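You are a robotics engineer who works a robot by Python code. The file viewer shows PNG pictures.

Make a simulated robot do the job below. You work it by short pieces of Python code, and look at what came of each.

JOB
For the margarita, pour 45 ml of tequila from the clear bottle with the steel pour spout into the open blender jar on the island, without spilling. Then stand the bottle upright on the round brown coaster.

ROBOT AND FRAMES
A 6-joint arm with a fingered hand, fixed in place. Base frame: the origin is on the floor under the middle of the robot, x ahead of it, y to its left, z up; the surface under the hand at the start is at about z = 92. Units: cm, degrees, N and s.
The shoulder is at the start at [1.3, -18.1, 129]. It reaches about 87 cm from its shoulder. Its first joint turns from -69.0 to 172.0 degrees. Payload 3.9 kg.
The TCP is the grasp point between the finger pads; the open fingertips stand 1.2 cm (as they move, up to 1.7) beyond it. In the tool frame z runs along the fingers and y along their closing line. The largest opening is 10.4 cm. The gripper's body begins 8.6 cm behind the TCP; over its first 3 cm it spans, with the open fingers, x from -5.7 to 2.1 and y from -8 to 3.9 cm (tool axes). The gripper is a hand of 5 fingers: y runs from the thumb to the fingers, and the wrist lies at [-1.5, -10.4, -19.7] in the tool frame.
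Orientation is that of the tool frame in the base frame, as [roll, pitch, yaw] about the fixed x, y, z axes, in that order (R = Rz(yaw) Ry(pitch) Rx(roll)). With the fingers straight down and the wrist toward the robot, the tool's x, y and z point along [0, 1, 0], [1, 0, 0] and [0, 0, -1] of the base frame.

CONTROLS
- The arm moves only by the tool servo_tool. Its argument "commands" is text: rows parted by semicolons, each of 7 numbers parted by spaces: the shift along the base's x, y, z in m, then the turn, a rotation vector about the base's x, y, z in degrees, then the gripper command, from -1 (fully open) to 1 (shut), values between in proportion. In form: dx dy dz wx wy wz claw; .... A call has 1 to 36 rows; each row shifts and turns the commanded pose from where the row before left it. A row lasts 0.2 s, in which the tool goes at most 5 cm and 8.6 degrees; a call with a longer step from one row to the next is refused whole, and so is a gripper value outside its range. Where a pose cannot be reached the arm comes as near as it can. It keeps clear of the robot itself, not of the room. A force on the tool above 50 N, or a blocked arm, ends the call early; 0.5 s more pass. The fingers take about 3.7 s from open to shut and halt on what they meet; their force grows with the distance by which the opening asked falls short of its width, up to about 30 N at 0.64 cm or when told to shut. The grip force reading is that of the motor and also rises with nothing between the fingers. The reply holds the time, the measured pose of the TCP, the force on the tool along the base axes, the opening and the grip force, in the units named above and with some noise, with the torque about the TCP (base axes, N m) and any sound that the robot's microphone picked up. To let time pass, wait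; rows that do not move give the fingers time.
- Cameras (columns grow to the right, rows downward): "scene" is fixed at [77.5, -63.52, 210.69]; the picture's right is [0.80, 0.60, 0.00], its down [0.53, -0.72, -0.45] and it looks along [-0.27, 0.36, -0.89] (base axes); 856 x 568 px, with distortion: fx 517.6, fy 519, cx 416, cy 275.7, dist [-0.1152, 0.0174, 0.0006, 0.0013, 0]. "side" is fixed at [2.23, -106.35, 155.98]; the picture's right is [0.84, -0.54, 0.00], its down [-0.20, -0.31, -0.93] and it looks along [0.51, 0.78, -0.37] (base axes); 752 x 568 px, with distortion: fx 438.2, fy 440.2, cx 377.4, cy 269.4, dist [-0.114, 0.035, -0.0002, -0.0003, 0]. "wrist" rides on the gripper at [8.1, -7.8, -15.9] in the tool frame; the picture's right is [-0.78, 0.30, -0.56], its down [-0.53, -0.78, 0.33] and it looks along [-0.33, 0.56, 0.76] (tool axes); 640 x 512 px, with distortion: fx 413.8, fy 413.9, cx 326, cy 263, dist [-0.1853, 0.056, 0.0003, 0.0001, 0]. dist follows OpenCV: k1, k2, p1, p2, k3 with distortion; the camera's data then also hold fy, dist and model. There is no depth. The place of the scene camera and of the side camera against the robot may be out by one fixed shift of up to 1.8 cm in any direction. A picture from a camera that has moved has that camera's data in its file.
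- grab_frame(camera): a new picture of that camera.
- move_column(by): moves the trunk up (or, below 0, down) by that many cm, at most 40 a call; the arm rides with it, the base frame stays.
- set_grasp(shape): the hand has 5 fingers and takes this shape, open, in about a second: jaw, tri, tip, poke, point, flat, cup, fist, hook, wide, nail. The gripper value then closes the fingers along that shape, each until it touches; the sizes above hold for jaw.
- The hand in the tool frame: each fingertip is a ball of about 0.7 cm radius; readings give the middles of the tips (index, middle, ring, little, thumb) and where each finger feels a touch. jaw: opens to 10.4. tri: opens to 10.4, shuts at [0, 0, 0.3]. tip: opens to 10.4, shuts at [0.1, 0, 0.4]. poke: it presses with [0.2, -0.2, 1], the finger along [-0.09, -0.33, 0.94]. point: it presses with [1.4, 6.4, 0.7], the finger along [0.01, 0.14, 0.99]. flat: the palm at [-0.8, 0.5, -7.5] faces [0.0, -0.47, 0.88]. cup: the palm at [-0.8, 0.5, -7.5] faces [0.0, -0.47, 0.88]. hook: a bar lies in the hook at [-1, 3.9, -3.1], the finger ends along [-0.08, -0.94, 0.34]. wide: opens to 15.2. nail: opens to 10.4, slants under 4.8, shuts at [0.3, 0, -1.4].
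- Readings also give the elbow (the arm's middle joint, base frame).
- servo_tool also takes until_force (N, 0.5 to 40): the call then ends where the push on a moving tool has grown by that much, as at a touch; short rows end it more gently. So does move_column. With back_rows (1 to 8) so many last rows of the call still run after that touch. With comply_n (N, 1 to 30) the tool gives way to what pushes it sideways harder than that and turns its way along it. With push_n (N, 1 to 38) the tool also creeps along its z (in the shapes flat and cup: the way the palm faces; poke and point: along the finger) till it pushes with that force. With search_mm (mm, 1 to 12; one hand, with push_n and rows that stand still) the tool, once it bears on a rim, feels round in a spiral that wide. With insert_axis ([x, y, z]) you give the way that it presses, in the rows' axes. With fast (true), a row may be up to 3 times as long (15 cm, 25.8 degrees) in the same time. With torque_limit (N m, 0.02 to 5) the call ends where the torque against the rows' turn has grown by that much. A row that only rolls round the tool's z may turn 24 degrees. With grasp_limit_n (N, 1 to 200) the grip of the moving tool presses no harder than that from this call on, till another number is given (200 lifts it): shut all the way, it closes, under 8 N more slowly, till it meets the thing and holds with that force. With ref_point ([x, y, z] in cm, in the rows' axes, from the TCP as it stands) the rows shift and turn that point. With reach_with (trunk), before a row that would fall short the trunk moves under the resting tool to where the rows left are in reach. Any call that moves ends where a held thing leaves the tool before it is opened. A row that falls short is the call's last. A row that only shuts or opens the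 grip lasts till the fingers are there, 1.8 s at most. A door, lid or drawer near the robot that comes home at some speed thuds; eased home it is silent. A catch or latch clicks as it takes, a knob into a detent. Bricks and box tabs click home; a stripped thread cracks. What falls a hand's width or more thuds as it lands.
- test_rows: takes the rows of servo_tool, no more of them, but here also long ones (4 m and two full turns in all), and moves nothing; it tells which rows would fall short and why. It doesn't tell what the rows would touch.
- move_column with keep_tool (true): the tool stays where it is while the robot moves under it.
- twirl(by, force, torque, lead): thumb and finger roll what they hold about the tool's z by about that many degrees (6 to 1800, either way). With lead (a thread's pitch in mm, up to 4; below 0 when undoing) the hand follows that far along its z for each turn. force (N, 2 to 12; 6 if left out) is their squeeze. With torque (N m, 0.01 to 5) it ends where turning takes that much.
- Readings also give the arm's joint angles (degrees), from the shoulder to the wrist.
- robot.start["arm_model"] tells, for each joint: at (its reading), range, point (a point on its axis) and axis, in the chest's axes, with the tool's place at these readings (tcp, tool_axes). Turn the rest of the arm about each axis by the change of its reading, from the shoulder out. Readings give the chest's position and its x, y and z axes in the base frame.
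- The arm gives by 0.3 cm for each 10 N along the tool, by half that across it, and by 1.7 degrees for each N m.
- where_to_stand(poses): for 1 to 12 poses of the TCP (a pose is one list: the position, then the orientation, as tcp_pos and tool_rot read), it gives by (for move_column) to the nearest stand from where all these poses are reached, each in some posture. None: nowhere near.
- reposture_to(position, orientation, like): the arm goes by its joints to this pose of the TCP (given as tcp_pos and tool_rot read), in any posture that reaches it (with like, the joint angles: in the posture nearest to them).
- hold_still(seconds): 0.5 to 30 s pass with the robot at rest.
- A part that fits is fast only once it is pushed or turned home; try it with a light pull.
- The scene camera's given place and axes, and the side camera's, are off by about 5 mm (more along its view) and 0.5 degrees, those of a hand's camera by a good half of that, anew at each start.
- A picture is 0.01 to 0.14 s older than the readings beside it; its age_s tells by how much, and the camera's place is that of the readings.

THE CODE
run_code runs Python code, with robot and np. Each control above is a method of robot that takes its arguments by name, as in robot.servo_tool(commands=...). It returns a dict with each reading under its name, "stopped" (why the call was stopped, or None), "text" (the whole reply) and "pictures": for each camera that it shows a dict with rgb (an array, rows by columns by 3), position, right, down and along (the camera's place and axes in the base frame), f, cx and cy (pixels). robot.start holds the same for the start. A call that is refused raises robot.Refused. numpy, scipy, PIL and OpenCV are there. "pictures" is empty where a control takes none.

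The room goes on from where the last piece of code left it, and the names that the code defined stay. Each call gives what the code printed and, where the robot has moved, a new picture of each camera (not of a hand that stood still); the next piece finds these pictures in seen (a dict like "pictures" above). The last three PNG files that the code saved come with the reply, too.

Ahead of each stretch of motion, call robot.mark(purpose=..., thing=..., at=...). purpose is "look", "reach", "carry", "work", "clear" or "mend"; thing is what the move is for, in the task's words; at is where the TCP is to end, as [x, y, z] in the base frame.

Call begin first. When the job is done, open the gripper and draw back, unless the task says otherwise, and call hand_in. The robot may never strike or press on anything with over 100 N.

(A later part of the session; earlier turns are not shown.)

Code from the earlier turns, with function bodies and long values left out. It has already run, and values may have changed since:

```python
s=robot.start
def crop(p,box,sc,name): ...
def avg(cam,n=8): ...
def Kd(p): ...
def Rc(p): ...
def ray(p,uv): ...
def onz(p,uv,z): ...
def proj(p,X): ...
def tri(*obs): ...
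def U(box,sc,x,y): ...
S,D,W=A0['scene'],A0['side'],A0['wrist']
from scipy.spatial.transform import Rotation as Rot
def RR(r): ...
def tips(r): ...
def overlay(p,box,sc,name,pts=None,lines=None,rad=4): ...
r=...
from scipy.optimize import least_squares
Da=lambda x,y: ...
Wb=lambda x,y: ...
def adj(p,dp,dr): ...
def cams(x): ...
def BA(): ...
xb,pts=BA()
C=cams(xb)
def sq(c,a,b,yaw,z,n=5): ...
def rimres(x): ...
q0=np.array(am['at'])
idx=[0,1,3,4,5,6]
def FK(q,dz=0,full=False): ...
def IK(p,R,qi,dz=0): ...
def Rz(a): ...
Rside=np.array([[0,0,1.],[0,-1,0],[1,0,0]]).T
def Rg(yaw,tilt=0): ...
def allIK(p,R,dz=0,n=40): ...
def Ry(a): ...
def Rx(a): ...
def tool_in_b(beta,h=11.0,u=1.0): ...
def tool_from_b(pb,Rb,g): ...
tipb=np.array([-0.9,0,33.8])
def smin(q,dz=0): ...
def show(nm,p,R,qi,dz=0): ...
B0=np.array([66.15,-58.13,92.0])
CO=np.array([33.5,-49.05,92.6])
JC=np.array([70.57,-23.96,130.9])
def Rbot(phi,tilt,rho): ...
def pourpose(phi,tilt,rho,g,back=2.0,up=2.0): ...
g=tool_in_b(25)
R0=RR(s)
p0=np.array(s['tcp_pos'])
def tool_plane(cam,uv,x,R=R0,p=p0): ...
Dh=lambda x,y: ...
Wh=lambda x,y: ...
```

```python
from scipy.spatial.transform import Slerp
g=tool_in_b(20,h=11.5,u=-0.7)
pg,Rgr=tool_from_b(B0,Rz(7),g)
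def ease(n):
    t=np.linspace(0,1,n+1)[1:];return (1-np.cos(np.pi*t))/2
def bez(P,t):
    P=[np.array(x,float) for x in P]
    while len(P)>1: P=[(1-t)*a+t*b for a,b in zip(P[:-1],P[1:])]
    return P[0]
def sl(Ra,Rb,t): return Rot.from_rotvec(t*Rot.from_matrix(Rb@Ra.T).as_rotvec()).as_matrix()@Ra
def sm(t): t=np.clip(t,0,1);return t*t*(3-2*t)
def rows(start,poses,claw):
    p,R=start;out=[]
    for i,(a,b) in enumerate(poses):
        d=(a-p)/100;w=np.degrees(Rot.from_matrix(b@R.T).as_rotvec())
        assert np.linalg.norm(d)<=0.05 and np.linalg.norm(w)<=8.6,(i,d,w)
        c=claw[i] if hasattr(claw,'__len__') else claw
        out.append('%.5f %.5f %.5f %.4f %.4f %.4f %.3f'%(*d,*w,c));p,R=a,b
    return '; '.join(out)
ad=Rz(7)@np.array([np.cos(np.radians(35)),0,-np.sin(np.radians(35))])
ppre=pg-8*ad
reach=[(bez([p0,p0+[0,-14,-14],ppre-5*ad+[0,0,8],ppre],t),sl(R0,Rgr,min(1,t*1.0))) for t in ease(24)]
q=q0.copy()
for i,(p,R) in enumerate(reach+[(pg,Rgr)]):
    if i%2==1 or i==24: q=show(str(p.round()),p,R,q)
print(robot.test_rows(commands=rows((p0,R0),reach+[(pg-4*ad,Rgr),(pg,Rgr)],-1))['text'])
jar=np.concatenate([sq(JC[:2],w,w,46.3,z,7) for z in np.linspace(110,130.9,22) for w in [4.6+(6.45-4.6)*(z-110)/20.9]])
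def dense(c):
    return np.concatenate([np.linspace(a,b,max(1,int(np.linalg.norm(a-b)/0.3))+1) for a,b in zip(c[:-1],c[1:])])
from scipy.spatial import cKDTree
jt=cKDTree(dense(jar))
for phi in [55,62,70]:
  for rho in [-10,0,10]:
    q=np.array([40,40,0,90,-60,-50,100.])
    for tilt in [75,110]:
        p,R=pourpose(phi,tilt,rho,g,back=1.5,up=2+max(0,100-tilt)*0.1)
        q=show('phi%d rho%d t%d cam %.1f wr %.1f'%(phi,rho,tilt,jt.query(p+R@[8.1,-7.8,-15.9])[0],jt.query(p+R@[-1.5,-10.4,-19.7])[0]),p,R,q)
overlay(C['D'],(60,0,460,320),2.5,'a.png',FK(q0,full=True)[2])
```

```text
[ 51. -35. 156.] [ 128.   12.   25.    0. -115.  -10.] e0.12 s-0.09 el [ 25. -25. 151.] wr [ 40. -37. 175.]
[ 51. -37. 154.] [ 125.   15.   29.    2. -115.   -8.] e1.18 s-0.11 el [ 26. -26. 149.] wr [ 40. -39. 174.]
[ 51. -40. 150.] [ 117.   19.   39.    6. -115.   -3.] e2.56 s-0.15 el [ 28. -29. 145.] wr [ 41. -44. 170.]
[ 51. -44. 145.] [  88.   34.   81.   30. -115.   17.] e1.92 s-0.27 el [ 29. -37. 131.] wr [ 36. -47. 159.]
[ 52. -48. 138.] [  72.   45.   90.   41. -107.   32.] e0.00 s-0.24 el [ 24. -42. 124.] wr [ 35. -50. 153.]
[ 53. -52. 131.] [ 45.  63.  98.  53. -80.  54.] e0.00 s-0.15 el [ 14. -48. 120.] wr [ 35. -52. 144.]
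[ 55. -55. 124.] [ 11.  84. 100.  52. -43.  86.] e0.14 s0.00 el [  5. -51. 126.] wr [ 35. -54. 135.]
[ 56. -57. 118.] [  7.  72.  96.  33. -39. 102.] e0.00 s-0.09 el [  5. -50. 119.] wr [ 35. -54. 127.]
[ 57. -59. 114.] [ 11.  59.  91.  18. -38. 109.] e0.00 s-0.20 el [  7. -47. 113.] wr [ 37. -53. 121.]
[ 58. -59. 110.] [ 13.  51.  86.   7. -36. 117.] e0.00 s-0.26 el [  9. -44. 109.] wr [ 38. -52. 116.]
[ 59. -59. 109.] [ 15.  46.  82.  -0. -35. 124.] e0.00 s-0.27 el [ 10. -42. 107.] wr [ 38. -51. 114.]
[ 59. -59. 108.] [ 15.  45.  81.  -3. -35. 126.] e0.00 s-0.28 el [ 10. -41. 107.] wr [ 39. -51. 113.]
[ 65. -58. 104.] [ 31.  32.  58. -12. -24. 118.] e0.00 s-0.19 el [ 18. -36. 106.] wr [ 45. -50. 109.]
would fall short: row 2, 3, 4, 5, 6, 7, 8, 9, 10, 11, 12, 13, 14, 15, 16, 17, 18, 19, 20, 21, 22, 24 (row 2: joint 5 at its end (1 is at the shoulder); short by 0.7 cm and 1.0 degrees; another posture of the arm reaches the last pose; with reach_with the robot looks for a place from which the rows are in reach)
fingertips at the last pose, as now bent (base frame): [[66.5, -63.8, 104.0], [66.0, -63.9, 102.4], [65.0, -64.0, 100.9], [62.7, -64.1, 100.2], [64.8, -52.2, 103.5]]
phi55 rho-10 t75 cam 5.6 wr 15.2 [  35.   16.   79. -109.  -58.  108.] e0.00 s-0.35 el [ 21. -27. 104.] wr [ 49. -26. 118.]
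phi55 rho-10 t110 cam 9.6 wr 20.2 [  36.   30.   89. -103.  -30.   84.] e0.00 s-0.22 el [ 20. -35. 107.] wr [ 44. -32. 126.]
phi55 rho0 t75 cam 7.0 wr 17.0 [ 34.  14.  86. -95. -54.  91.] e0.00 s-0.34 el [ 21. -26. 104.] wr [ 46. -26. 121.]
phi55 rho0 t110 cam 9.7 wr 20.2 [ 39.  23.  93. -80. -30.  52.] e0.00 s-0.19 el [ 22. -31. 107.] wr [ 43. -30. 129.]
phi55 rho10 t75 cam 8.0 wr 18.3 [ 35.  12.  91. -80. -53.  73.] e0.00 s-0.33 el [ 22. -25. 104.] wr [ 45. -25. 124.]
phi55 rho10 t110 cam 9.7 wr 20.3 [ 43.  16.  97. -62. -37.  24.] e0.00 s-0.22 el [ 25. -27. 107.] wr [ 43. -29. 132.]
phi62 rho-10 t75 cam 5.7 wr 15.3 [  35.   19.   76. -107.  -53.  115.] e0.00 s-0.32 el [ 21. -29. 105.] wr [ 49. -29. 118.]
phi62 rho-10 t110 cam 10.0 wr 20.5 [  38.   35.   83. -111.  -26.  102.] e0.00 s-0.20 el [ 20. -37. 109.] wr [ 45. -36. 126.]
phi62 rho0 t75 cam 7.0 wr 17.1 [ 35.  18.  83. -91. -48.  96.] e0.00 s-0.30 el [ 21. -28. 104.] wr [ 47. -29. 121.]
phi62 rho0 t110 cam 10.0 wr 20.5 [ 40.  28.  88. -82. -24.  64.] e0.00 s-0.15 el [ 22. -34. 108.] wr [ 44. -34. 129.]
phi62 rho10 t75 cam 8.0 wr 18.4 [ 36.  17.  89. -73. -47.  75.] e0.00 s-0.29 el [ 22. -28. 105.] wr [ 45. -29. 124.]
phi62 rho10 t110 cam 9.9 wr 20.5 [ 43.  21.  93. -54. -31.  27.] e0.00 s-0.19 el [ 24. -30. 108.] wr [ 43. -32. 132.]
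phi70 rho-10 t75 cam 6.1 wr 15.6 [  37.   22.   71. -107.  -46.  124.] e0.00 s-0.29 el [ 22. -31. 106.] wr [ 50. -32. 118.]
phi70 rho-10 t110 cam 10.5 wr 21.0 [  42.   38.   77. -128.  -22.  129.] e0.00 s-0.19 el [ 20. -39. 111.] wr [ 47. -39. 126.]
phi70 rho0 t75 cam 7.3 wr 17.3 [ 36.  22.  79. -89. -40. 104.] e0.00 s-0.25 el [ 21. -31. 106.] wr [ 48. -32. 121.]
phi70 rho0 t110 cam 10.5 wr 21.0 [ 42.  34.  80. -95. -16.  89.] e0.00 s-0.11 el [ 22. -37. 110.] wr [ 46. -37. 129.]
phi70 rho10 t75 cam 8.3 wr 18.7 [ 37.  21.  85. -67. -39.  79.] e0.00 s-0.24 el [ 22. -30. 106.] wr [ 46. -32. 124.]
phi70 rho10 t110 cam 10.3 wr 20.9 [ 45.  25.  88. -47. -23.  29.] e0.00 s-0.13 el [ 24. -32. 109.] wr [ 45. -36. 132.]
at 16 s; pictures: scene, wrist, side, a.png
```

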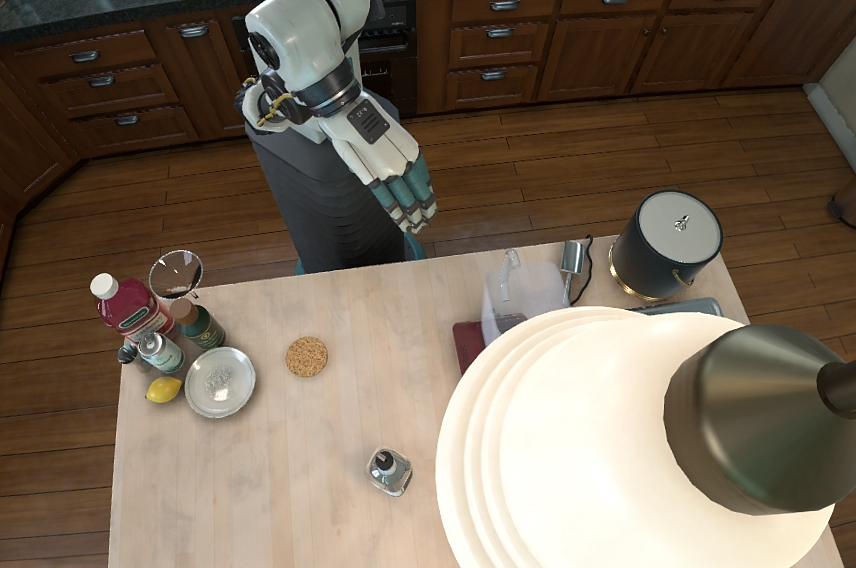

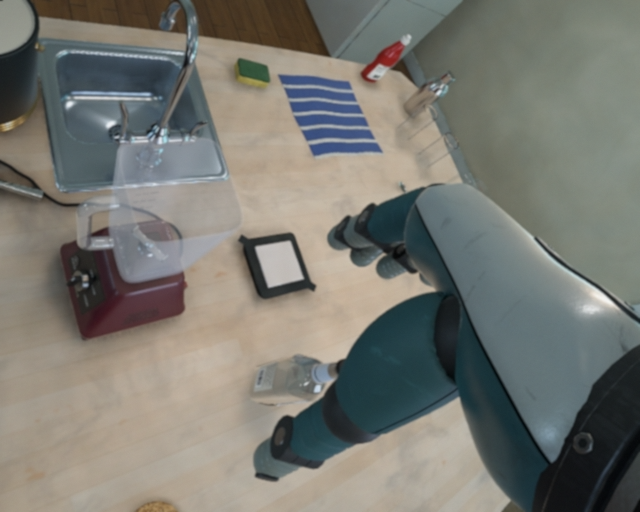

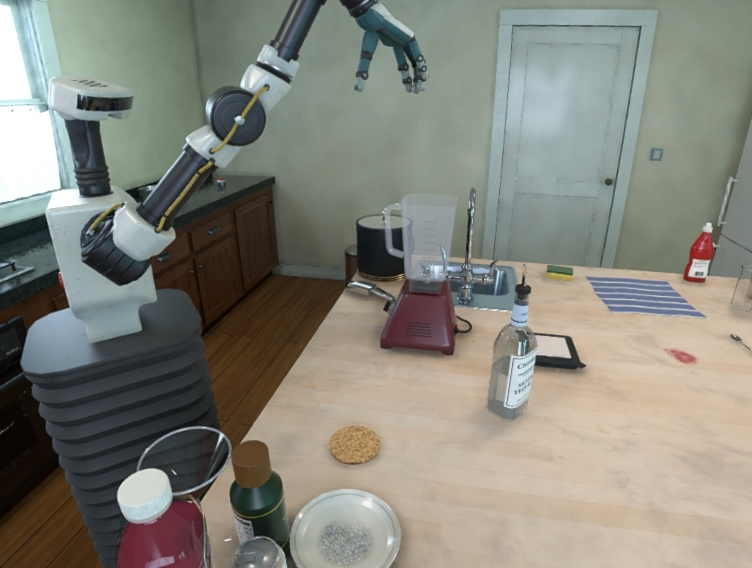

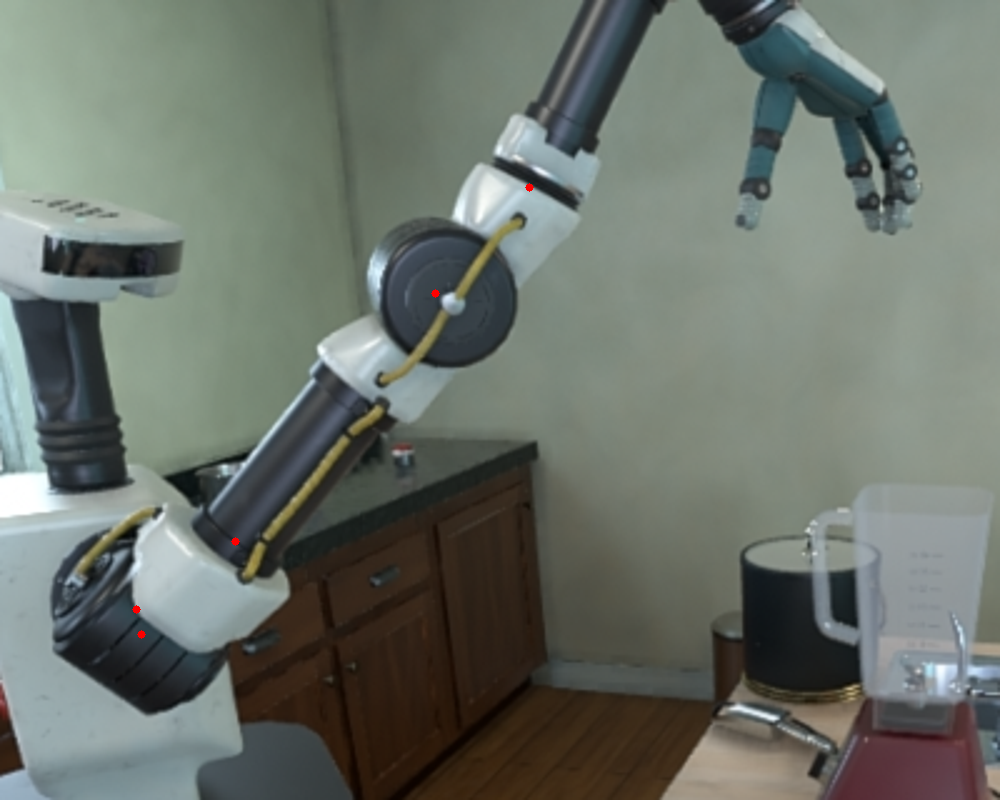

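```python
hand=np.array([[0,-5.9,0.2,.8],[.5,-5.1,-2,1],[.9,-4.1,-5.3,1.1],[1.3,-2.6,-9.3,1.5],[.6,5.9,.3,.8],[.9,5.4,-1.3,.9],[1,4.4,-3.6,1],[-1.1,5.9,.4,.8],[-2.8,6,0,.8],[-4.3,5.7,-1.9,.8],[-4.6,3.9,-5,1],[-4.3,2.2,-8.2,1.2],[0.8,2.2,-7.5,1.2],[-1,-1.4,-8.6,1.3],[-1.5,-10.4,-19.7,5],[-1.5,-6,-14,4],[8.1,-7.8,-15.9,3]])
def bw(z): return np.interp(z,[0,16,19,21,21.5,29.2,29.3,33.8],[3.65,3.65,3.0,1.9,1.7,1.65,.6,.9])
bot=np.concatenate([dense(sq([0,0],bw(z),bw(z),0,z,np.interp(z,[16,21],[4.5,2]))) for z in np.arange(0,34,0.4)])
bt=cKDTree(bot@Rz(7).T+B0)
def clr(tree,p,R): return (tree.query(hand[:,:3]@R.T+p)[0]-hand[:,3]).min()
ppre=pg-7*(Rz(5)@np.array([np.cos(np.radians(25)),0,-np.sin(np.radians(25))]));Rpre=Rz(-4)@Rgr
qpre=show('pre',ppre,Rpre,[15,45,0,81,-3,-35,126])
rnow=r;pn=np.array(r['tcp_pos']);Rn=RR(r)
qs=q0.copy()
qmid=(qs+qpre)/2+np.array([-20,-4,0,50,0,-8,0])
reach=[];q=qs.copy()
for i,t in enumerate(ease(26)):
    q=bez([qs,qmid,qpre],t);p,R,ps=FK(q,full=True);reach.append((p,R))
    print(p.round(1),q[idx].round(),'s%.2f'%smin(q),'el',ps[3].round(),'bottle %.1f jar %.1f'%(clr(bt,p,R),clr(jt,p,R)))
print(FK(q0)[0],p0)
fin=[(ppre+(pg-ppre)*t,sl(Rpre,Rgr,min(1,t*1.5))) for t in ease(8)]
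print([round(clr(bt,*x),1) for x in fin])
print(robot.test_rows(commands=rows((p0,R0),reach+fin,-1))['text'])
```

```text
pre [ 16.  41.  79. -11. -36. 131.] e0.00 s-0.29 el [ 11. -40. 106.] wr [ 40. -49. 112.]
[ 50.6 -34.  156.4] [ 130.   10.   24.   -1. -115.  -10.] s-0.08 el [ 25. -24. 152.] bottle 37.3 jar 26.4
[ 51.5 -34.3 155.8] [ 128.   11.   25.   -1. -114.   -9.] s-0.09 el [ 25. -24. 151.] bottle 36.5 jar 25.8
[ 52.8 -34.8 154.9] [ 125.   11.   28.   -1. -113.   -6.] s-0.10 el [ 26. -24. 150.] bottle 35.1 jar 25.0
[ 54.4 -35.5 153.6] [ 121.   12.   32.   -1. -112.   -3.] s-0.13 el [ 28. -25. 148.] bottle 33.1 jar 23.7
[ 56.4 -36.4 151.8] [ 117.   12.   36.   -1. -110.    2.] s-0.15 el [ 29. -25. 146.] bottle 30.7 jar 22.2
[ 58.4 -37.6 149.6] [ 111.   13.   41.   -2. -107.    7.] s-0.18 el [ 30. -26. 143.] bottle 27.9 jar 20.4
[ 60.4 -38.9 147.1] [ 105.   14.   46.   -2. -104.   13.] s-0.21 el [ 32. -26. 140.] bottle 24.6 jar 18.7
[ 62.3 -40.4 144.2] [  99.   16.   52.   -3. -101.   20.] s-0.25 el [ 32. -27. 136.] bottle 21.1 jar 16.3
[ 63.8 -42.  141.1] [ 92.  17.  58.  -3. -97.  27.] s-0.28 el [ 33. -28. 132.] bottle 17.4 jar 13.7
[ 65.  -43.7 137.9] [ 85.  18.  63.  -4. -93.  35.] s-0.31 el [ 33. -29. 128.] bottle 13.6 jar 11.7
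[ 65.7 -45.3 134.7] [ 77.  20.  68.  -5. -89.  43.] s-0.34 el [ 32. -30. 125.] bottle 9.9 jar 10.6
[ 66.1 -46.9 131.6] [ 70.  22.  72.  -5. -85.  52.] s-0.36 el [ 31. -30. 121.] bottle 6.2 jar 10.9
[ 66.1 -48.4 128.6] [ 63.  24.  76.  -6. -80.  60.] s-0.38 el [ 29. -31. 117.] bottle 2.7 jar 12.0
[ 65.9 -49.7 125.8] [ 56.  26.  79.  -6. -75.  69.] s-0.40 el [ 28. -32. 114.] bottle 0.2 jar 13.3
[ 65.4 -50.9 123.1] [ 50.  27.  81.  -7. -70.  77.] s-0.41 el [ 25. -33. 112.] bottle -0.2 jar 14.2
[ 64.9 -52.  120.6] [ 44.  29.  83.  -8. -65.  85.] s-0.41 el [ 23. -34. 110.] bottle -0.7 jar 15.0
[ 64.2 -53.  118.2] [ 39.  31.  84.  -8. -61.  93.] s-0.41 el [ 21. -35. 108.] bottle -0.6 jar 16.3
[ 63.5 -53.9 116. ] [ 34.  33.  84.  -9. -56. 100.] s-0.41 el [ 19. -36. 107.] bottle -0.3 jar 18.0
[ 62.7 -54.8 114. ] [ 30.  35.  84.  -9. -52. 107.] s-0.39 el [ 17. -37. 107.] bottle 1.0 jar 19.5
[ 62.  -55.7 112.1] [ 26.  36.  83. -10. -48. 113.] s-0.37 el [ 15. -38. 106.] bottle 1.2 jar 20.8
[ 61.2 -56.5 110.4] [ 23.  38.  82. -10. -45. 118.] s-0.35 el [ 14. -38. 106.] bottle 1.6 jar 21.9
[ 60.5 -57.3 109. ] [ 21.  39.  81. -11. -42. 123.] s-0.33 el [ 13. -39. 106.] bottle 2.1 jar 23.0
[ 60.  -57.9 107.9] [ 19.  40.  80. -11. -39. 126.] s-0.31 el [ 12. -39. 106.] bottle 2.6 jar 23.9
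[ 59.5 -58.4 107.1] [ 17.  40.  80. -11. -38. 129.] s-0.30 el [ 11. -40. 106.] bottle 3.2 jar 24.5
[ 59.2 -58.7 106.6] [ 16.  41.  79. -11. -37. 130.] s-0.29 el [ 11. -40. 106.] bottle 3.6 jar 25.0
[ 59.1 -58.8 106.5] [ 16.  41.  79. -11. -36. 131.] s-0.29 el [ 11. -40. 106.] bottle 3.6 jar 25.1
[ 50.36 -33.89 156.58] [ 50.66 -34.29 156.54]
[np.float64(3.5), np.float64(3.0), np.float64(2.3), np.float64(1.7), np.float64(1.2), np.float64(0.8), np.float64(0.5), np.float64(0.4)]
every row is in reach
fingertips at the last pose, as now bent (base frame): [[66.5, -63.8, 104.0], [66.0, -63.9, 102.4], [65.0, -64.0, 101.0], [62.7, -64.1, 100.2], [64.7, -52.2, 103.5]]
at 16 s; pictures: scene, wrist, side
```

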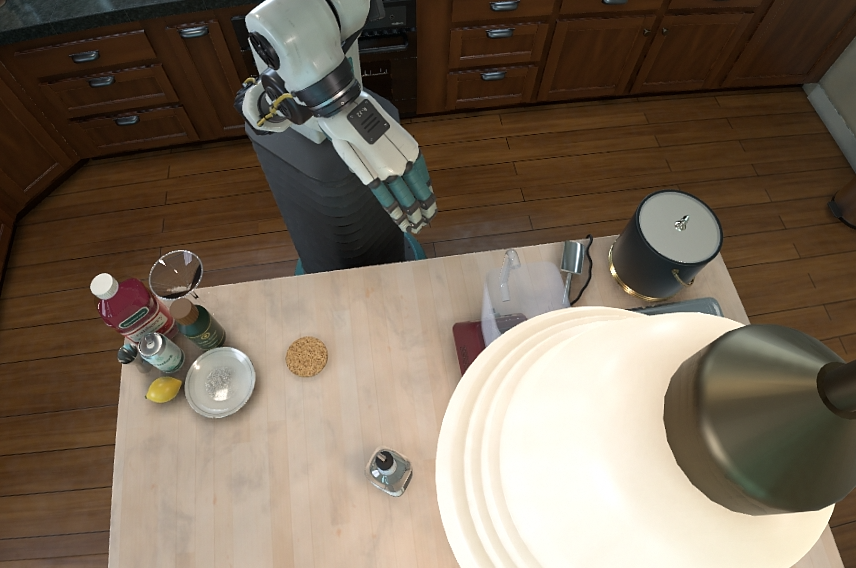

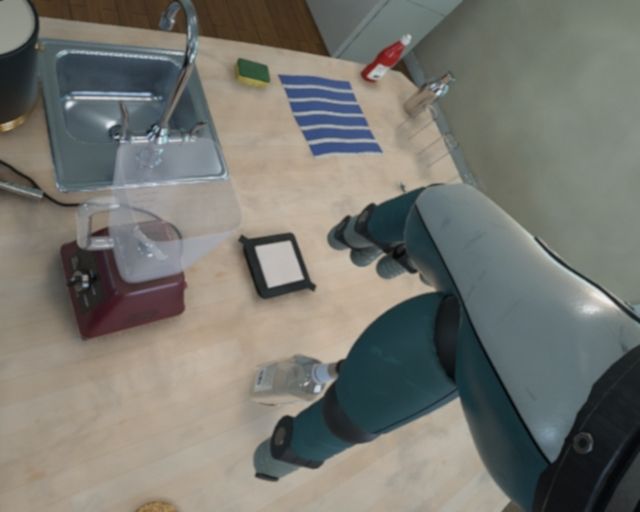

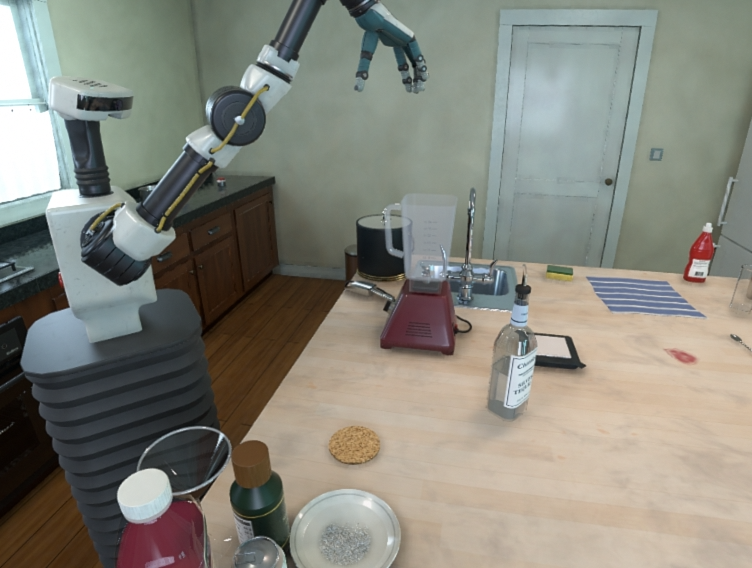

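```python
ts=np.linspace(0,1,21)[1:]
def qpath(x,t):
    a=qs+(qpre-qs)/3;b=qs+2*(qpre-qs)/3;a[idx]+=x[:6];b[idx]+=x[6:]
    return bez([qs,a,b,qpre],t)
def f(x):
    o=[x*0.03]
    for t in ts:
        q=qpath(x,t);p,R,ps=FK(q,full=True)
        ref=bez([p0,p0+[2,-9,-17],ppre+[-5,1,10],ppre],t)
        o+= [(p-ref)*0.4,[max(0,min(7,3.5+30*(1-t))-clr(bt,p,R))*2,max(0,-40.5-ps[3][1])*2,max(0,-114+8*t-q[5])*2]]
    return np.concatenate(o)
xo=least_squares(f,np.zeros(12),max_nfev=30).x
reach=[];off=p0-FK(q0)[0]
for i,t in enumerate(ease(24)):
    q=qpath(xo,t);p,R,ps=FK(q,full=True);p=p+off*(1-t);reach.append((p,R))
    print(p.round(1),q[idx].round(),'s%.2f'%smin(q),'el',ps[3].round(),'bottle %.1f jar %.1f'%(clr(bt,p,R),clr(jt,p,R)))
print(robot.test_rows(commands=rows((p0,R0),reach+fin,-1))['text'])
```

```text
[ 50.9 -34.5 156.3] [ 130.   11.   23.   -1. -115.  -10.] s-0.08 el [ 25. -24. 152.] bottle 36.9 jar 26.4
[ 51.5 -35.2 155.6] [ 128.   11.   24.   -1. -114.   -8.] s-0.08 el [ 25. -25. 151.] bottle 35.7 jar 25.8
[ 52.6 -36.2 154.5] [ 126.   12.   26.   -1. -113.   -5.] s-0.09 el [ 26. -25. 150.] bottle 33.8 jar 24.9
[ 53.9 -37.7 152.9] [ 123.   13.   28.   -2. -112.   -1.] s-0.11 el [ 27. -26. 148.] bottle 31.2 jar 23.8
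[ 55.5 -39.5 150.9] [ 119.   15.   31.   -3. -110.    4.] s-0.12 el [ 28. -27. 147.] bottle 28.1 jar 22.6
[ 57.2 -41.7 148.7] [ 114.   17.   35.   -3. -107.    9.] s-0.15 el [ 29. -28. 144.] bottle 24.7 jar 21.7
[ 58.8 -44.1 146.2] [ 109.   19.   39.   -4. -104.   16.] s-0.17 el [ 30. -29. 141.] bottle 21.1 jar 21.4
[ 60.4 -46.6 143.7] [ 103.   20.   44.   -5. -100.   24.] s-0.20 el [ 31. -30. 138.] bottle 17.7 jar 20.1
[ 61.7 -49.2 141.1] [ 96.  22.  49.  -6. -96.  32.] s-0.22 el [ 31. -31. 135.] bottle 14.5 jar 18.7
[ 62.7 -51.7 138.6] [ 89.  24.  54.  -7. -92.  41.] s-0.25 el [ 31. -32. 131.] bottle 11.9 jar 18.1
[ 63.5 -53.9 136.2] [ 82.  26.  59.  -7. -87.  50.] s-0.28 el [ 31. -33. 127.] bottle 9.7 jar 18.2
[ 64.  -55.6 133.9] [ 75.  28.  64.  -8. -81.  59.] s-0.31 el [ 30. -34. 124.] bottle 8.0 jar 18.7
[ 64.3 -56.9 131.7] [ 68.  29.  68.  -9. -76.  68.] s-0.34 el [ 29. -34. 120.] bottle 6.7 jar 19.5
[ 64.4 -57.7 129.3] [ 60.  31.  72.  -9. -70.  77.] s-0.36 el [ 27. -35. 117.] bottle 5.2 jar 20.2
[ 64.3 -58.1 126.7] [ 53.  33.  75. -10. -65.  86.] s-0.37 el [ 25. -36. 114.] bottle 4.4 jar 20.2
[ 64.1 -58.2 124. ] [ 46.  34.  77. -10. -60.  94.] s-0.39 el [ 23. -37. 112.] bottle 3.8 jar 20.0
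[ 63.7 -58.2 121. ] [ 40.  36.  79. -11. -55. 102.] s-0.39 el [ 21. -37. 110.] bottle 3.8 jar 20.5
[ 63.  -58.2 117.9] [ 34.  37.  80. -11. -50. 109.] s-0.38 el [ 18. -38. 108.] bottle 3.9 jar 21.6
[ 62.3 -58.2 114.9] [ 29.  38.  80. -11. -46. 116.] s-0.35 el [ 16. -38. 107.] bottle 4.1 jar 22.5
[ 61.4 -58.3 112.1] [ 24.  39.  80. -11. -43. 121.] s-0.33 el [ 14. -39. 107.] bottle 3.3 jar 23.2
[ 60.5 -58.4 109.7] [ 21.  40.  80. -11. -40. 125.] s-0.31 el [ 13. -39. 106.] bottle 3.1 jar 23.9
[ 59.8 -58.6 108. ] [ 18.  40.  79. -11. -38. 128.] s-0.30 el [ 12. -40. 106.] bottle 3.2 jar 24.5
[ 59.3 -58.7 106.8] [ 17.  41.  79. -11. -37. 130.] s-0.29 el [ 11. -40. 106.] bottle 3.5 jar 25.0
[ 59.1 -58.8 106.5] [ 16.  41.  79. -11. -36. 131.] s-0.29 el [ 11. -40. 106.] bottle 3.6 jar 25.1
Traceback (most recent call last):
  File "code15", line 18, in <module>
    print(robot.test_rows(commands=rows((p0,R0),reach+fin,-1))['text'])
                                   ~~~~^^^^^^^^^^^^^^^^^^^^^^
  File "code13", line 17, in rows
    assert np.linalg.norm(d)<=0.05 and np.linalg.norm(w)<=8.6,(i,d,w)
           ^^^^^^^^^^^^^^^^^^^^^^^^^^^^^^^^^^^^^^^^^^^^^^^^^^
AssertionError: (6, array([ 0.02, -0.02, -0.02]), array([ 2.34, -2.49, -8.19]))
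at 16 s; pictures: none, as the robot has not moved
```

```python
def mk(dy,psi,dx,n=24):
    out=[]
    for t in ease(n):
        p=bez([p0,p0+[3+dx,-4+dy,-15],ppre+[-3.5+dx*0.3,4+dy,12],ppre],t)
        R=Rz(-psi*4*t*(1-t)*(0.5+t))@sl(R0,Rpre,1-(1-t)**1.25);out.append((p,R))
    return out
for dy,psi,dx in [(0,0,0),(0,10,0),(3,5,1),(3,10,1),(5,5,2),(5,10,2)]:
    q=q0.copy();E=[];ey=[];ss=[];cl=[]
    for p,R in mk(dy,psi,dx):
        q,e=IK(p,R,q);E.append(e);ey.append(FK(q,full=True)[2][3][1]);ss.append(smin(q));cl.append(clr(bt,p,R))
    print(dy,psi,dx,'err %.2f'%max(E),'elbow y %.1f'%min(ey),'s %.2f'%max(ss[6:]),np.round(cl[10:],1))
```

```text
0 0 0 err 3.46 elbow y -48.0 s -0.12 [12.9  9.9  7.6  6.2  4.8  4.8  5.   4.4  4.   3.8  3.7  3.7  3.7  3.6]
0 10 0 err 3.48 elbow y -43.6 s -0.20 [13.4 10.5  8.1  6.9  5.7  5.7  5.9  5.1  4.5  4.1  3.9  3.8  3.7  3.6]
3 5 1 err 3.55 elbow y -43.9 s -0.20 [14.  11.   8.7  7.   5.3  4.9  4.9  4.3  3.9  3.6  3.5  3.7  3.7  3.6]
3 10 1 err 3.55 elbow y -41.6 s -0.23 [14.2 11.4  9.   7.3  5.7  5.3  5.3  4.6  4.1  3.8  3.6  3.7  3.7  3.6]
5 5 2 err 3.49 elbow y -42.5 s -0.22 [14.7 11.6  9.3  7.4  5.5  4.8  4.6  4.   3.6  3.4  3.4  3.6  3.7  3.6]
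5 10 2 err 3.49 elbow y -40.4 s -0.25 [14.9 11.9  9.6  7.7  5.9  5.2  5.   4.3  3.8  3.6  3.5  3.6  3.7  3.6]
at 16 s; pictures: none, as the robot has not moved
```

```python
def mk(dy,psi,dx,th,n=26):
    out=[]
    for t in ease(n):
        p=bez([p0,p0+[dx,-4,-14],ppre+[-5,5+dy,13],ppre],t)
        R=Rz(-psi*4*t*(1-t)*(0.5+t))@Ry(-th*6.75*t*(1-t)**2)@sl(R0,Rpre,1-(1-t)**1.15);out.append((p,R))
    return out
for a in [(5,10,8,5),(5,10,12,5),(5,10,14,8),(5,10,12,12),(5,12,16,6),(5,12,16,10)]:
    q=q0.copy();E=[];ey=[];ss=[];cl=[];cj=[];X=[]
    for p,R in mk(*a):
        q,e=IK(p-off,R,q);E.append(e);ey.append(FK(q,full=True)[2][3][1]);ss.append(smin(q));cl.append(clr(bt,p,R));cj.append(clr(jt,p,R));X.append(p[0])
    print(a,'err %.2f'%max(E),'elbow y %.1f'%min(ey),'s %.2f'%max(ss[6:]),'jar %.1f xmax %.1f'%(min(cj),max(X)),np.round(cl[12:],1))
    try: print('   ',robot.test_rows(commands=rows((p0,R0),mk(*a)+fin,-1))['text'].split('\n')[0][:150])
    except AssertionError as e: print(e)
```

```text
(5, 10, 8, 5) err 2.50 elbow y -41.9 s -0.23 jar 15.6 xmax 59.1 [11.   9.   7.5  6.2  5.5  5.3  5.2  4.4  4.   3.7  3.6  3.7  3.7  3.6]
    would fall short: row 2, 3, 4, 5, 6, 7, 8, 9, 10, 11, 12, 13, 14, 15, 16, 17, 18, 19, 20, 21, 22 (row 2: joint 5 at its end (1 is at the shoulder); sh
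(5, 10, 12, 5) err 1.52 elbow y -41.2 s -0.26 jar 14.5 xmax 59.1 [10.1  8.1  6.7  5.5  4.9  4.9  4.9  4.3  3.9  3.7  3.6  3.7  3.7  3.6]
    would fall short: row 2, 3, 4, 5, 6, 7, 8, 9, 10, 11, 12, 13, 14, 15, 16, 17, 18, 19, 20, 21, 22 (row 2: joint 5 at its end (1 is at the shoulder); sh
(5, 10, 14, 8) err 1.17 elbow y -41.0 s -0.27 jar 13.8 xmax 59.1 [9.7 7.6 6.3 5.2 4.6 4.7 4.8 4.2 3.9 3.7 3.6 3.7 3.7 3.6]
    would fall short: row 2, 3, 4, 5, 6, 7, 8, 9, 10, 11, 12, 13, 14, 15, 16, 17, 18, 19, 20, 21, 22 (row 2: joint 5 at its end (1 is at the shoulder); sh
(5, 10, 12, 12) err 1.67 elbow y -41.4 s -0.25 jar 14.3 xmax 59.1 [10.2  8.1  6.8  5.6  5.   4.9  4.9  4.3  3.9  3.7  3.6  3.7  3.7  3.6]
    would fall short: row 2, 3, 4, 5, 6, 7, 8, 9, 10, 11, 12, 13, 14, 15, 16, 17, 18, 19, 20, 21, 22 (row 2: joint 5 at its end (1 is at the shoulder); sh
(5, 12, 16, 6) err 0.73 elbow y -40.3 s -0.29 jar 13.2 xmax 59.1 [9.4 7.3 6.  4.9 4.5 4.6 4.8 4.2 3.9 3.7 3.6 3.7 3.7 3.6]
    would fall short: row 3, 4, 5, 6, 7, 8, 9, 10, 11, 12, 13, 14, 15, 16, 17, 18, 19, 20, 21 (row 3: joint 5 at its end (1 is at the shoulder); short by 
(5, 12, 16, 10) err 0.88 elbow y -40.3 s -0.29 jar 13.1 xmax 59.1 [9.4 7.3 6.1 5.  4.5 4.7 4.8 4.2 3.9 3.7 3.6 3.7 3.7 3.6]
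    would fall short: row 2, 3, 4, 5, 6, 7, 8, 9, 10, 11, 12, 13, 14, 15, 16, 17, 18, 19, 20, 21, 22 (row 2: joint 5 at its end (1 is at the shoulder); sh
at 16 s; pictures: scene, wrist, side
```

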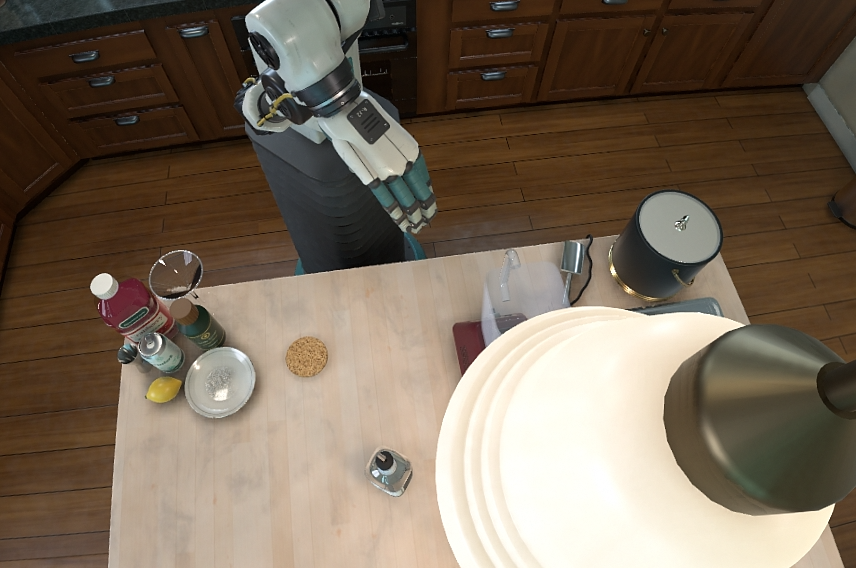

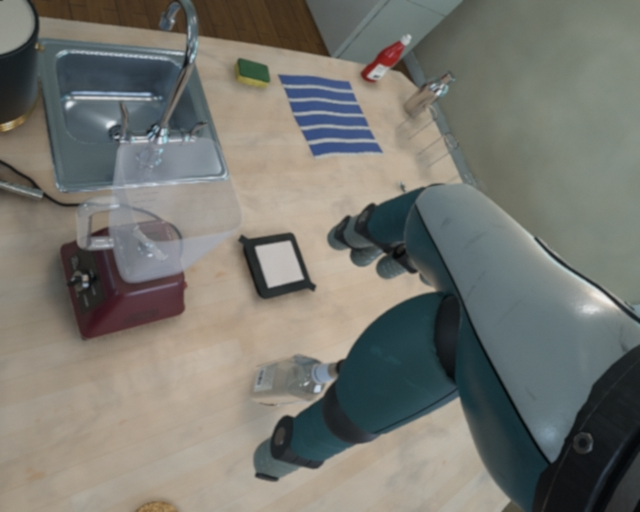

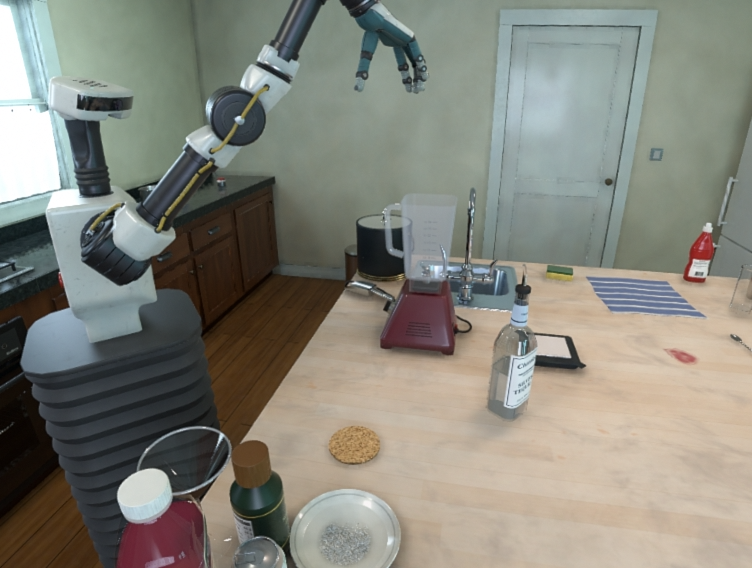

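```python
n=26;tt=ease(n);q=q0.copy();Q=[]
for p,R in mk(5,10,12,0,n):
    q,e=IK(p,R,q);Q.append(q)
Q=np.array(Q)
from math import comb
Bm=np.array([[comb(4,k)*t**k*(1-t)**(4-k) for k in range(5)] for t in tt])
cp=np.linalg.lstsq(Bm[:,1:4],Q-np.outer(Bm[:,0],q0)-np.outer(Bm[:,4],qpre),rcond=None)[0]
print(cp)
d=-109-cp[0,5];cp[0,5]+=d;cp[1,5]-=d*0.6
Qs=Bm@np.vstack([q0,cp,qpre]);reach=[]
for t,q in zip(tt,Qs):
    p,R,ps=FK(q,full=True);p=p+off*(1-t);reach.append((p,R))
    print(p.round(1),q[idx].round(),'s%.2f'%smin(q),'el',ps[3].round(),'bottle %.1f jar %.1f'%(clr(bt,p,R),clr(jt,p,R)))
print(robot.test_rows(commands=rows((p0,R0),reach+fin,-1))['text'])
```

```text
[[  92.67   12.94    0.     77.66    0.59 -122.7    16.46]
 [  53.56   38.65    0.    135.6    38.71 -106.69   49.33]
 [   3.4    51.03    0.    109.85   -7.4   -63.9   121.32]]
[ 50.9 -34.3 156.5] [ 130.   10.   24.   -1. -115.  -10.] s-0.08 el [ 25. -24. 152.] bottle 37.1 jar 26.5
[ 51.5 -34.5 156.2] [ 128.   11.   26.   -0. -115.   -9.] s-0.09 el [ 25. -24. 151.] bottle 36.7 jar 26.2
[ 52.5 -34.7 155.7] [ 125.   11.   30.   -0. -115.   -7.] s-0.12 el [ 26. -24. 150.] bottle 36.0 jar 25.8
[ 53.6 -35.1 155. ] [ 121.   11.   36.    0. -114.   -4.] s-0.15 el [ 28. -25. 148.] bottle 35.0 jar 25.2
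[ 54.9 -35.7 153.9] [ 117.   12.   42.    1. -113.   -1.] s-0.19 el [ 29. -25. 146.] bottle 33.5 jar 24.4
[ 56.2 -36.5 152.4] [ 111.   14.   50.    3. -113.    4.] s-0.23 el [ 30. -26. 143.] bottle 31.6 jar 23.3
[ 57.2 -37.5 150.4] [ 104.   15.   59.    4. -112.    9.] s-0.27 el [ 32. -27. 139.] bottle 29.1 jar 21.9
[ 57.9 -38.6 147.9] [  97.   18.   68.    6. -111.   15.] s-0.31 el [ 32. -28. 135.] bottle 26.2 jar 20.4
[ 58.3 -39.9 144.9] [  89.   20.   77.    9. -109.   23.] s-0.34 el [ 32. -30. 131.] bottle 22.9 jar 18.3
[ 58.3 -41.1 141.7] [  80.   24.   86.   10. -107.   31.] s-0.35 el [ 32. -31. 126.] bottle 19.3 jar 16.5
[ 58.1 -42.2 138.1] [  71.   27.   93.   12. -104.   40.] s-0.34 el [ 30. -33. 122.] bottle 15.7 jar 15.3
[ 57.8 -43.3 134.5] [  62.   30.  100.   12. -100.   50.] s-0.32 el [ 28. -35. 118.] bottle 12.5 jar 14.8
[ 57.5 -44.5 131. ] [ 53.  34. 104.  12. -96.  60.] s-0.29 el [ 25. -36. 114.] bottle 9.8 jar 15.1
[ 57.3 -45.7 127.6] [ 45.  37. 107.  11. -90.  71.] s-0.28 el [ 22. -38. 112.] bottle 8.1 jar 15.8
[ 57.3 -47.2 124.3] [ 37.  39. 108.   9. -84.  82.] s-0.27 el [ 19. -39. 110.] bottle 6.9 jar 16.7
[ 57.3 -48.9 121.3] [ 30.  41. 107.   6. -77.  92.] s-0.27 el [ 16. -40. 109.] bottle 5.5 jar 17.7
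[ 57.3 -50.7 118.5] [ 24.  43. 105.   3. -71. 101.] s-0.28 el [ 14. -41. 108.] bottle 5.0 jar 18.8
[ 57.4 -52.5 116. ] [ 20.  44. 101.  -1. -64. 109.] s-0.30 el [ 12. -41. 107.] bottle 4.9 jar 20.2
[ 57.5 -54.2 113.7] [ 17.  44.  98.  -4. -58. 116.] s-0.32 el [ 11. -41. 107.] bottle 5.1 jar 21.5
[ 57.7 -55.6 111.6] [ 15.  44.  94.  -6. -52. 121.] s-0.33 el [ 10. -41. 107.] bottle 4.5 jar 22.7
[ 57.9 -56.8 109.9] [ 14.  44.  90.  -8. -47. 125.] s-0.34 el [ 10. -41. 106.] bottle 4.3 jar 23.7
[ 58.2 -57.6 108.5] [ 14.  43.  86. -10. -43. 127.] s-0.33 el [ 10. -41. 106.] bottle 4.0 jar 24.4
[ 58.5 -58.2 107.6] [ 15.  42.  83. -10. -40. 129.] s-0.31 el [ 10. -40. 106.] bottle 3.9 jar 24.8
[ 58.8 -58.5 106.9] [ 15.  42.  81. -11. -38. 130.] s-0.30 el [ 10. -40. 106.] bottle 3.9 jar 25.0
[ 59.1 -58.7 106.6] [ 16.  41.  80. -11. -37. 131.] s-0.29 el [ 11. -40. 106.] bottle 3.7 jar 25.1
[ 59.1 -58.8 106.5] [ 16.  41.  79. -11. -36. 131.] s-0.29 el [ 11. -40. 106.] bottle 3.6 jar 25.1
every row is in reach
fingertips at the last pose, as now bent (base frame): [[66.4, -63.8, 104.0], [65.9, -63.9, 102.4], [65.0, -64.0, 100.9], [62.7, -64.1, 100.1], [64.7, -52.2, 103.5]]
at 16 s; pictures: scene, wrist, side
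```

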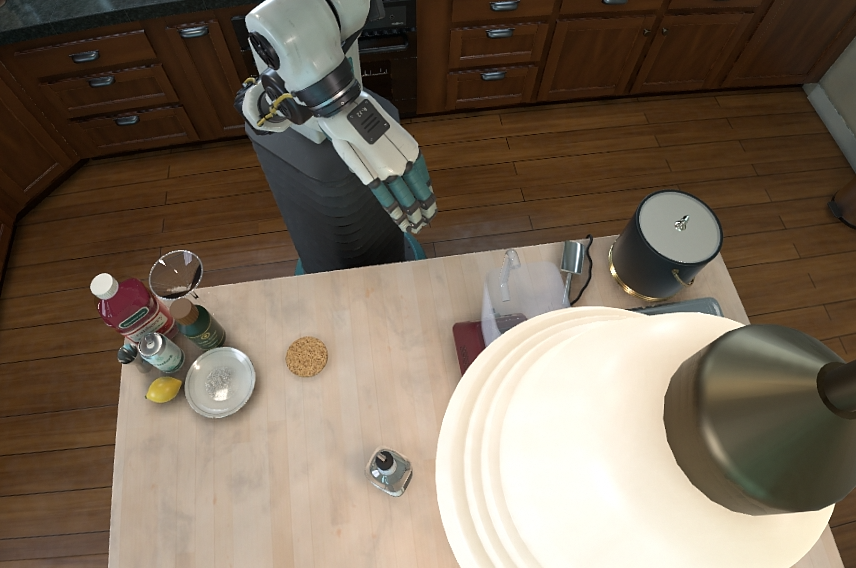

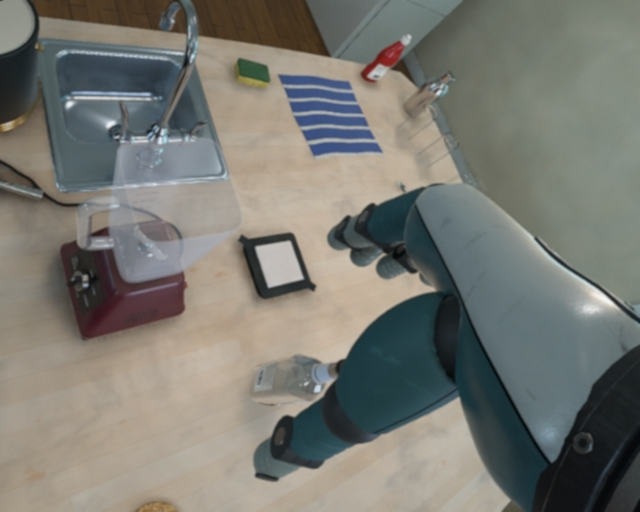

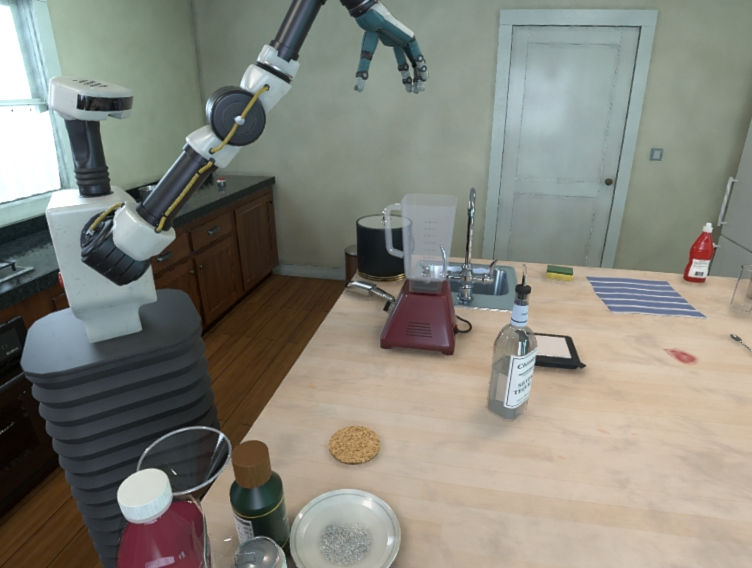

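```python
cmd=(p0.copy(),R0.copy());LOG=[]
def go(poses,claw,quiet=False,**kw):
    global cmd,r
    r=robot.servo_tool(commands=rows(cmd,poses,claw),**kw)
    cmd=poses[-1];LOG.append(r['text'])
    if not quiet:
        print(r['text']);print('stopped',r['stopped'],'pos err',np.array(r['tcp_pos'])-cmd[0],'rot err',np.degrees(Rot.from_matrix(RR(r)@cmd[1].T).as_rotvec()))
    return r
robot.mark(purpose='reach',thing='clear tequila bottle with the steel pour spout',at=[round(float(v),1) for v in pg])
go(reach,-1)
def fix(c,p):
    if c=='wrist': return adj(p,Rc(p).T@xb[15:18],Rc(p).T@xb[18:21])
    q=dict(C['S' if c=='scene' else 'D']);q['rgb']=p['rgb'];return q
def look(n=5): return {c:fix(c,avg(c,n)) for c in ['scene','side','wrist']}
A1=look()
L=[sq(B0,3.62,3.62,7,z,4.5) for z in (92.4,108)]+[sq(B0,3.35,3.35,7,103,4.5)]
overlay(A1['wrist'],(0,0,640,512),2,'a.png',tips(r),lines=L)
overlay(A1['scene'],(290,360,450,520),6,'b.png',tips(r),lines=L)
overlay(A1['side'],(380,250,560,430),5,'c.png',tips(r),lines=L)
```

```text
time: 22.2
tcp_pos: [58.95, -58.69, 106.59]
tool_rot: [179.7, -69.8, 3.3]
ft_force: [-0.4, -1.0, -1.1]
moment: [0.03, -0.01, 0.01]
opening: 10.36
grip_force: 0.1
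shape: jaw
fingertips: [[0.54, 5.84, 0.25], [-1.13, 5.84, 0.44], [-2.76, 5.89, -0.02], [-4.24, 5.63, -1.95], [-0.01, -5.87, 0.25]]
joint angles: [14.9, 41.4, 0.0, 81.3, -11.6, -37.7, 131.4]
elbow: [10.35, -40.01, 105.62]
joints allow a turn about the tool's z of: [120.0, -20.0]
trunk travel left (down, up): [-39.2, 6.5]
chest position: [-2.63, -0.4, 128.89]
chest axes: [[0.9999, 0.0001, -0.013], [0.0, 1.0, 0.0039], [0.013, -0.0039, 0.9999]]
stopped None pos err [-0.19  0.08  0.13] rot err [-0.11  0.19  0.02]
at 22 s; pictures: scene, wrist, side, a.png, b.png, c.png
```

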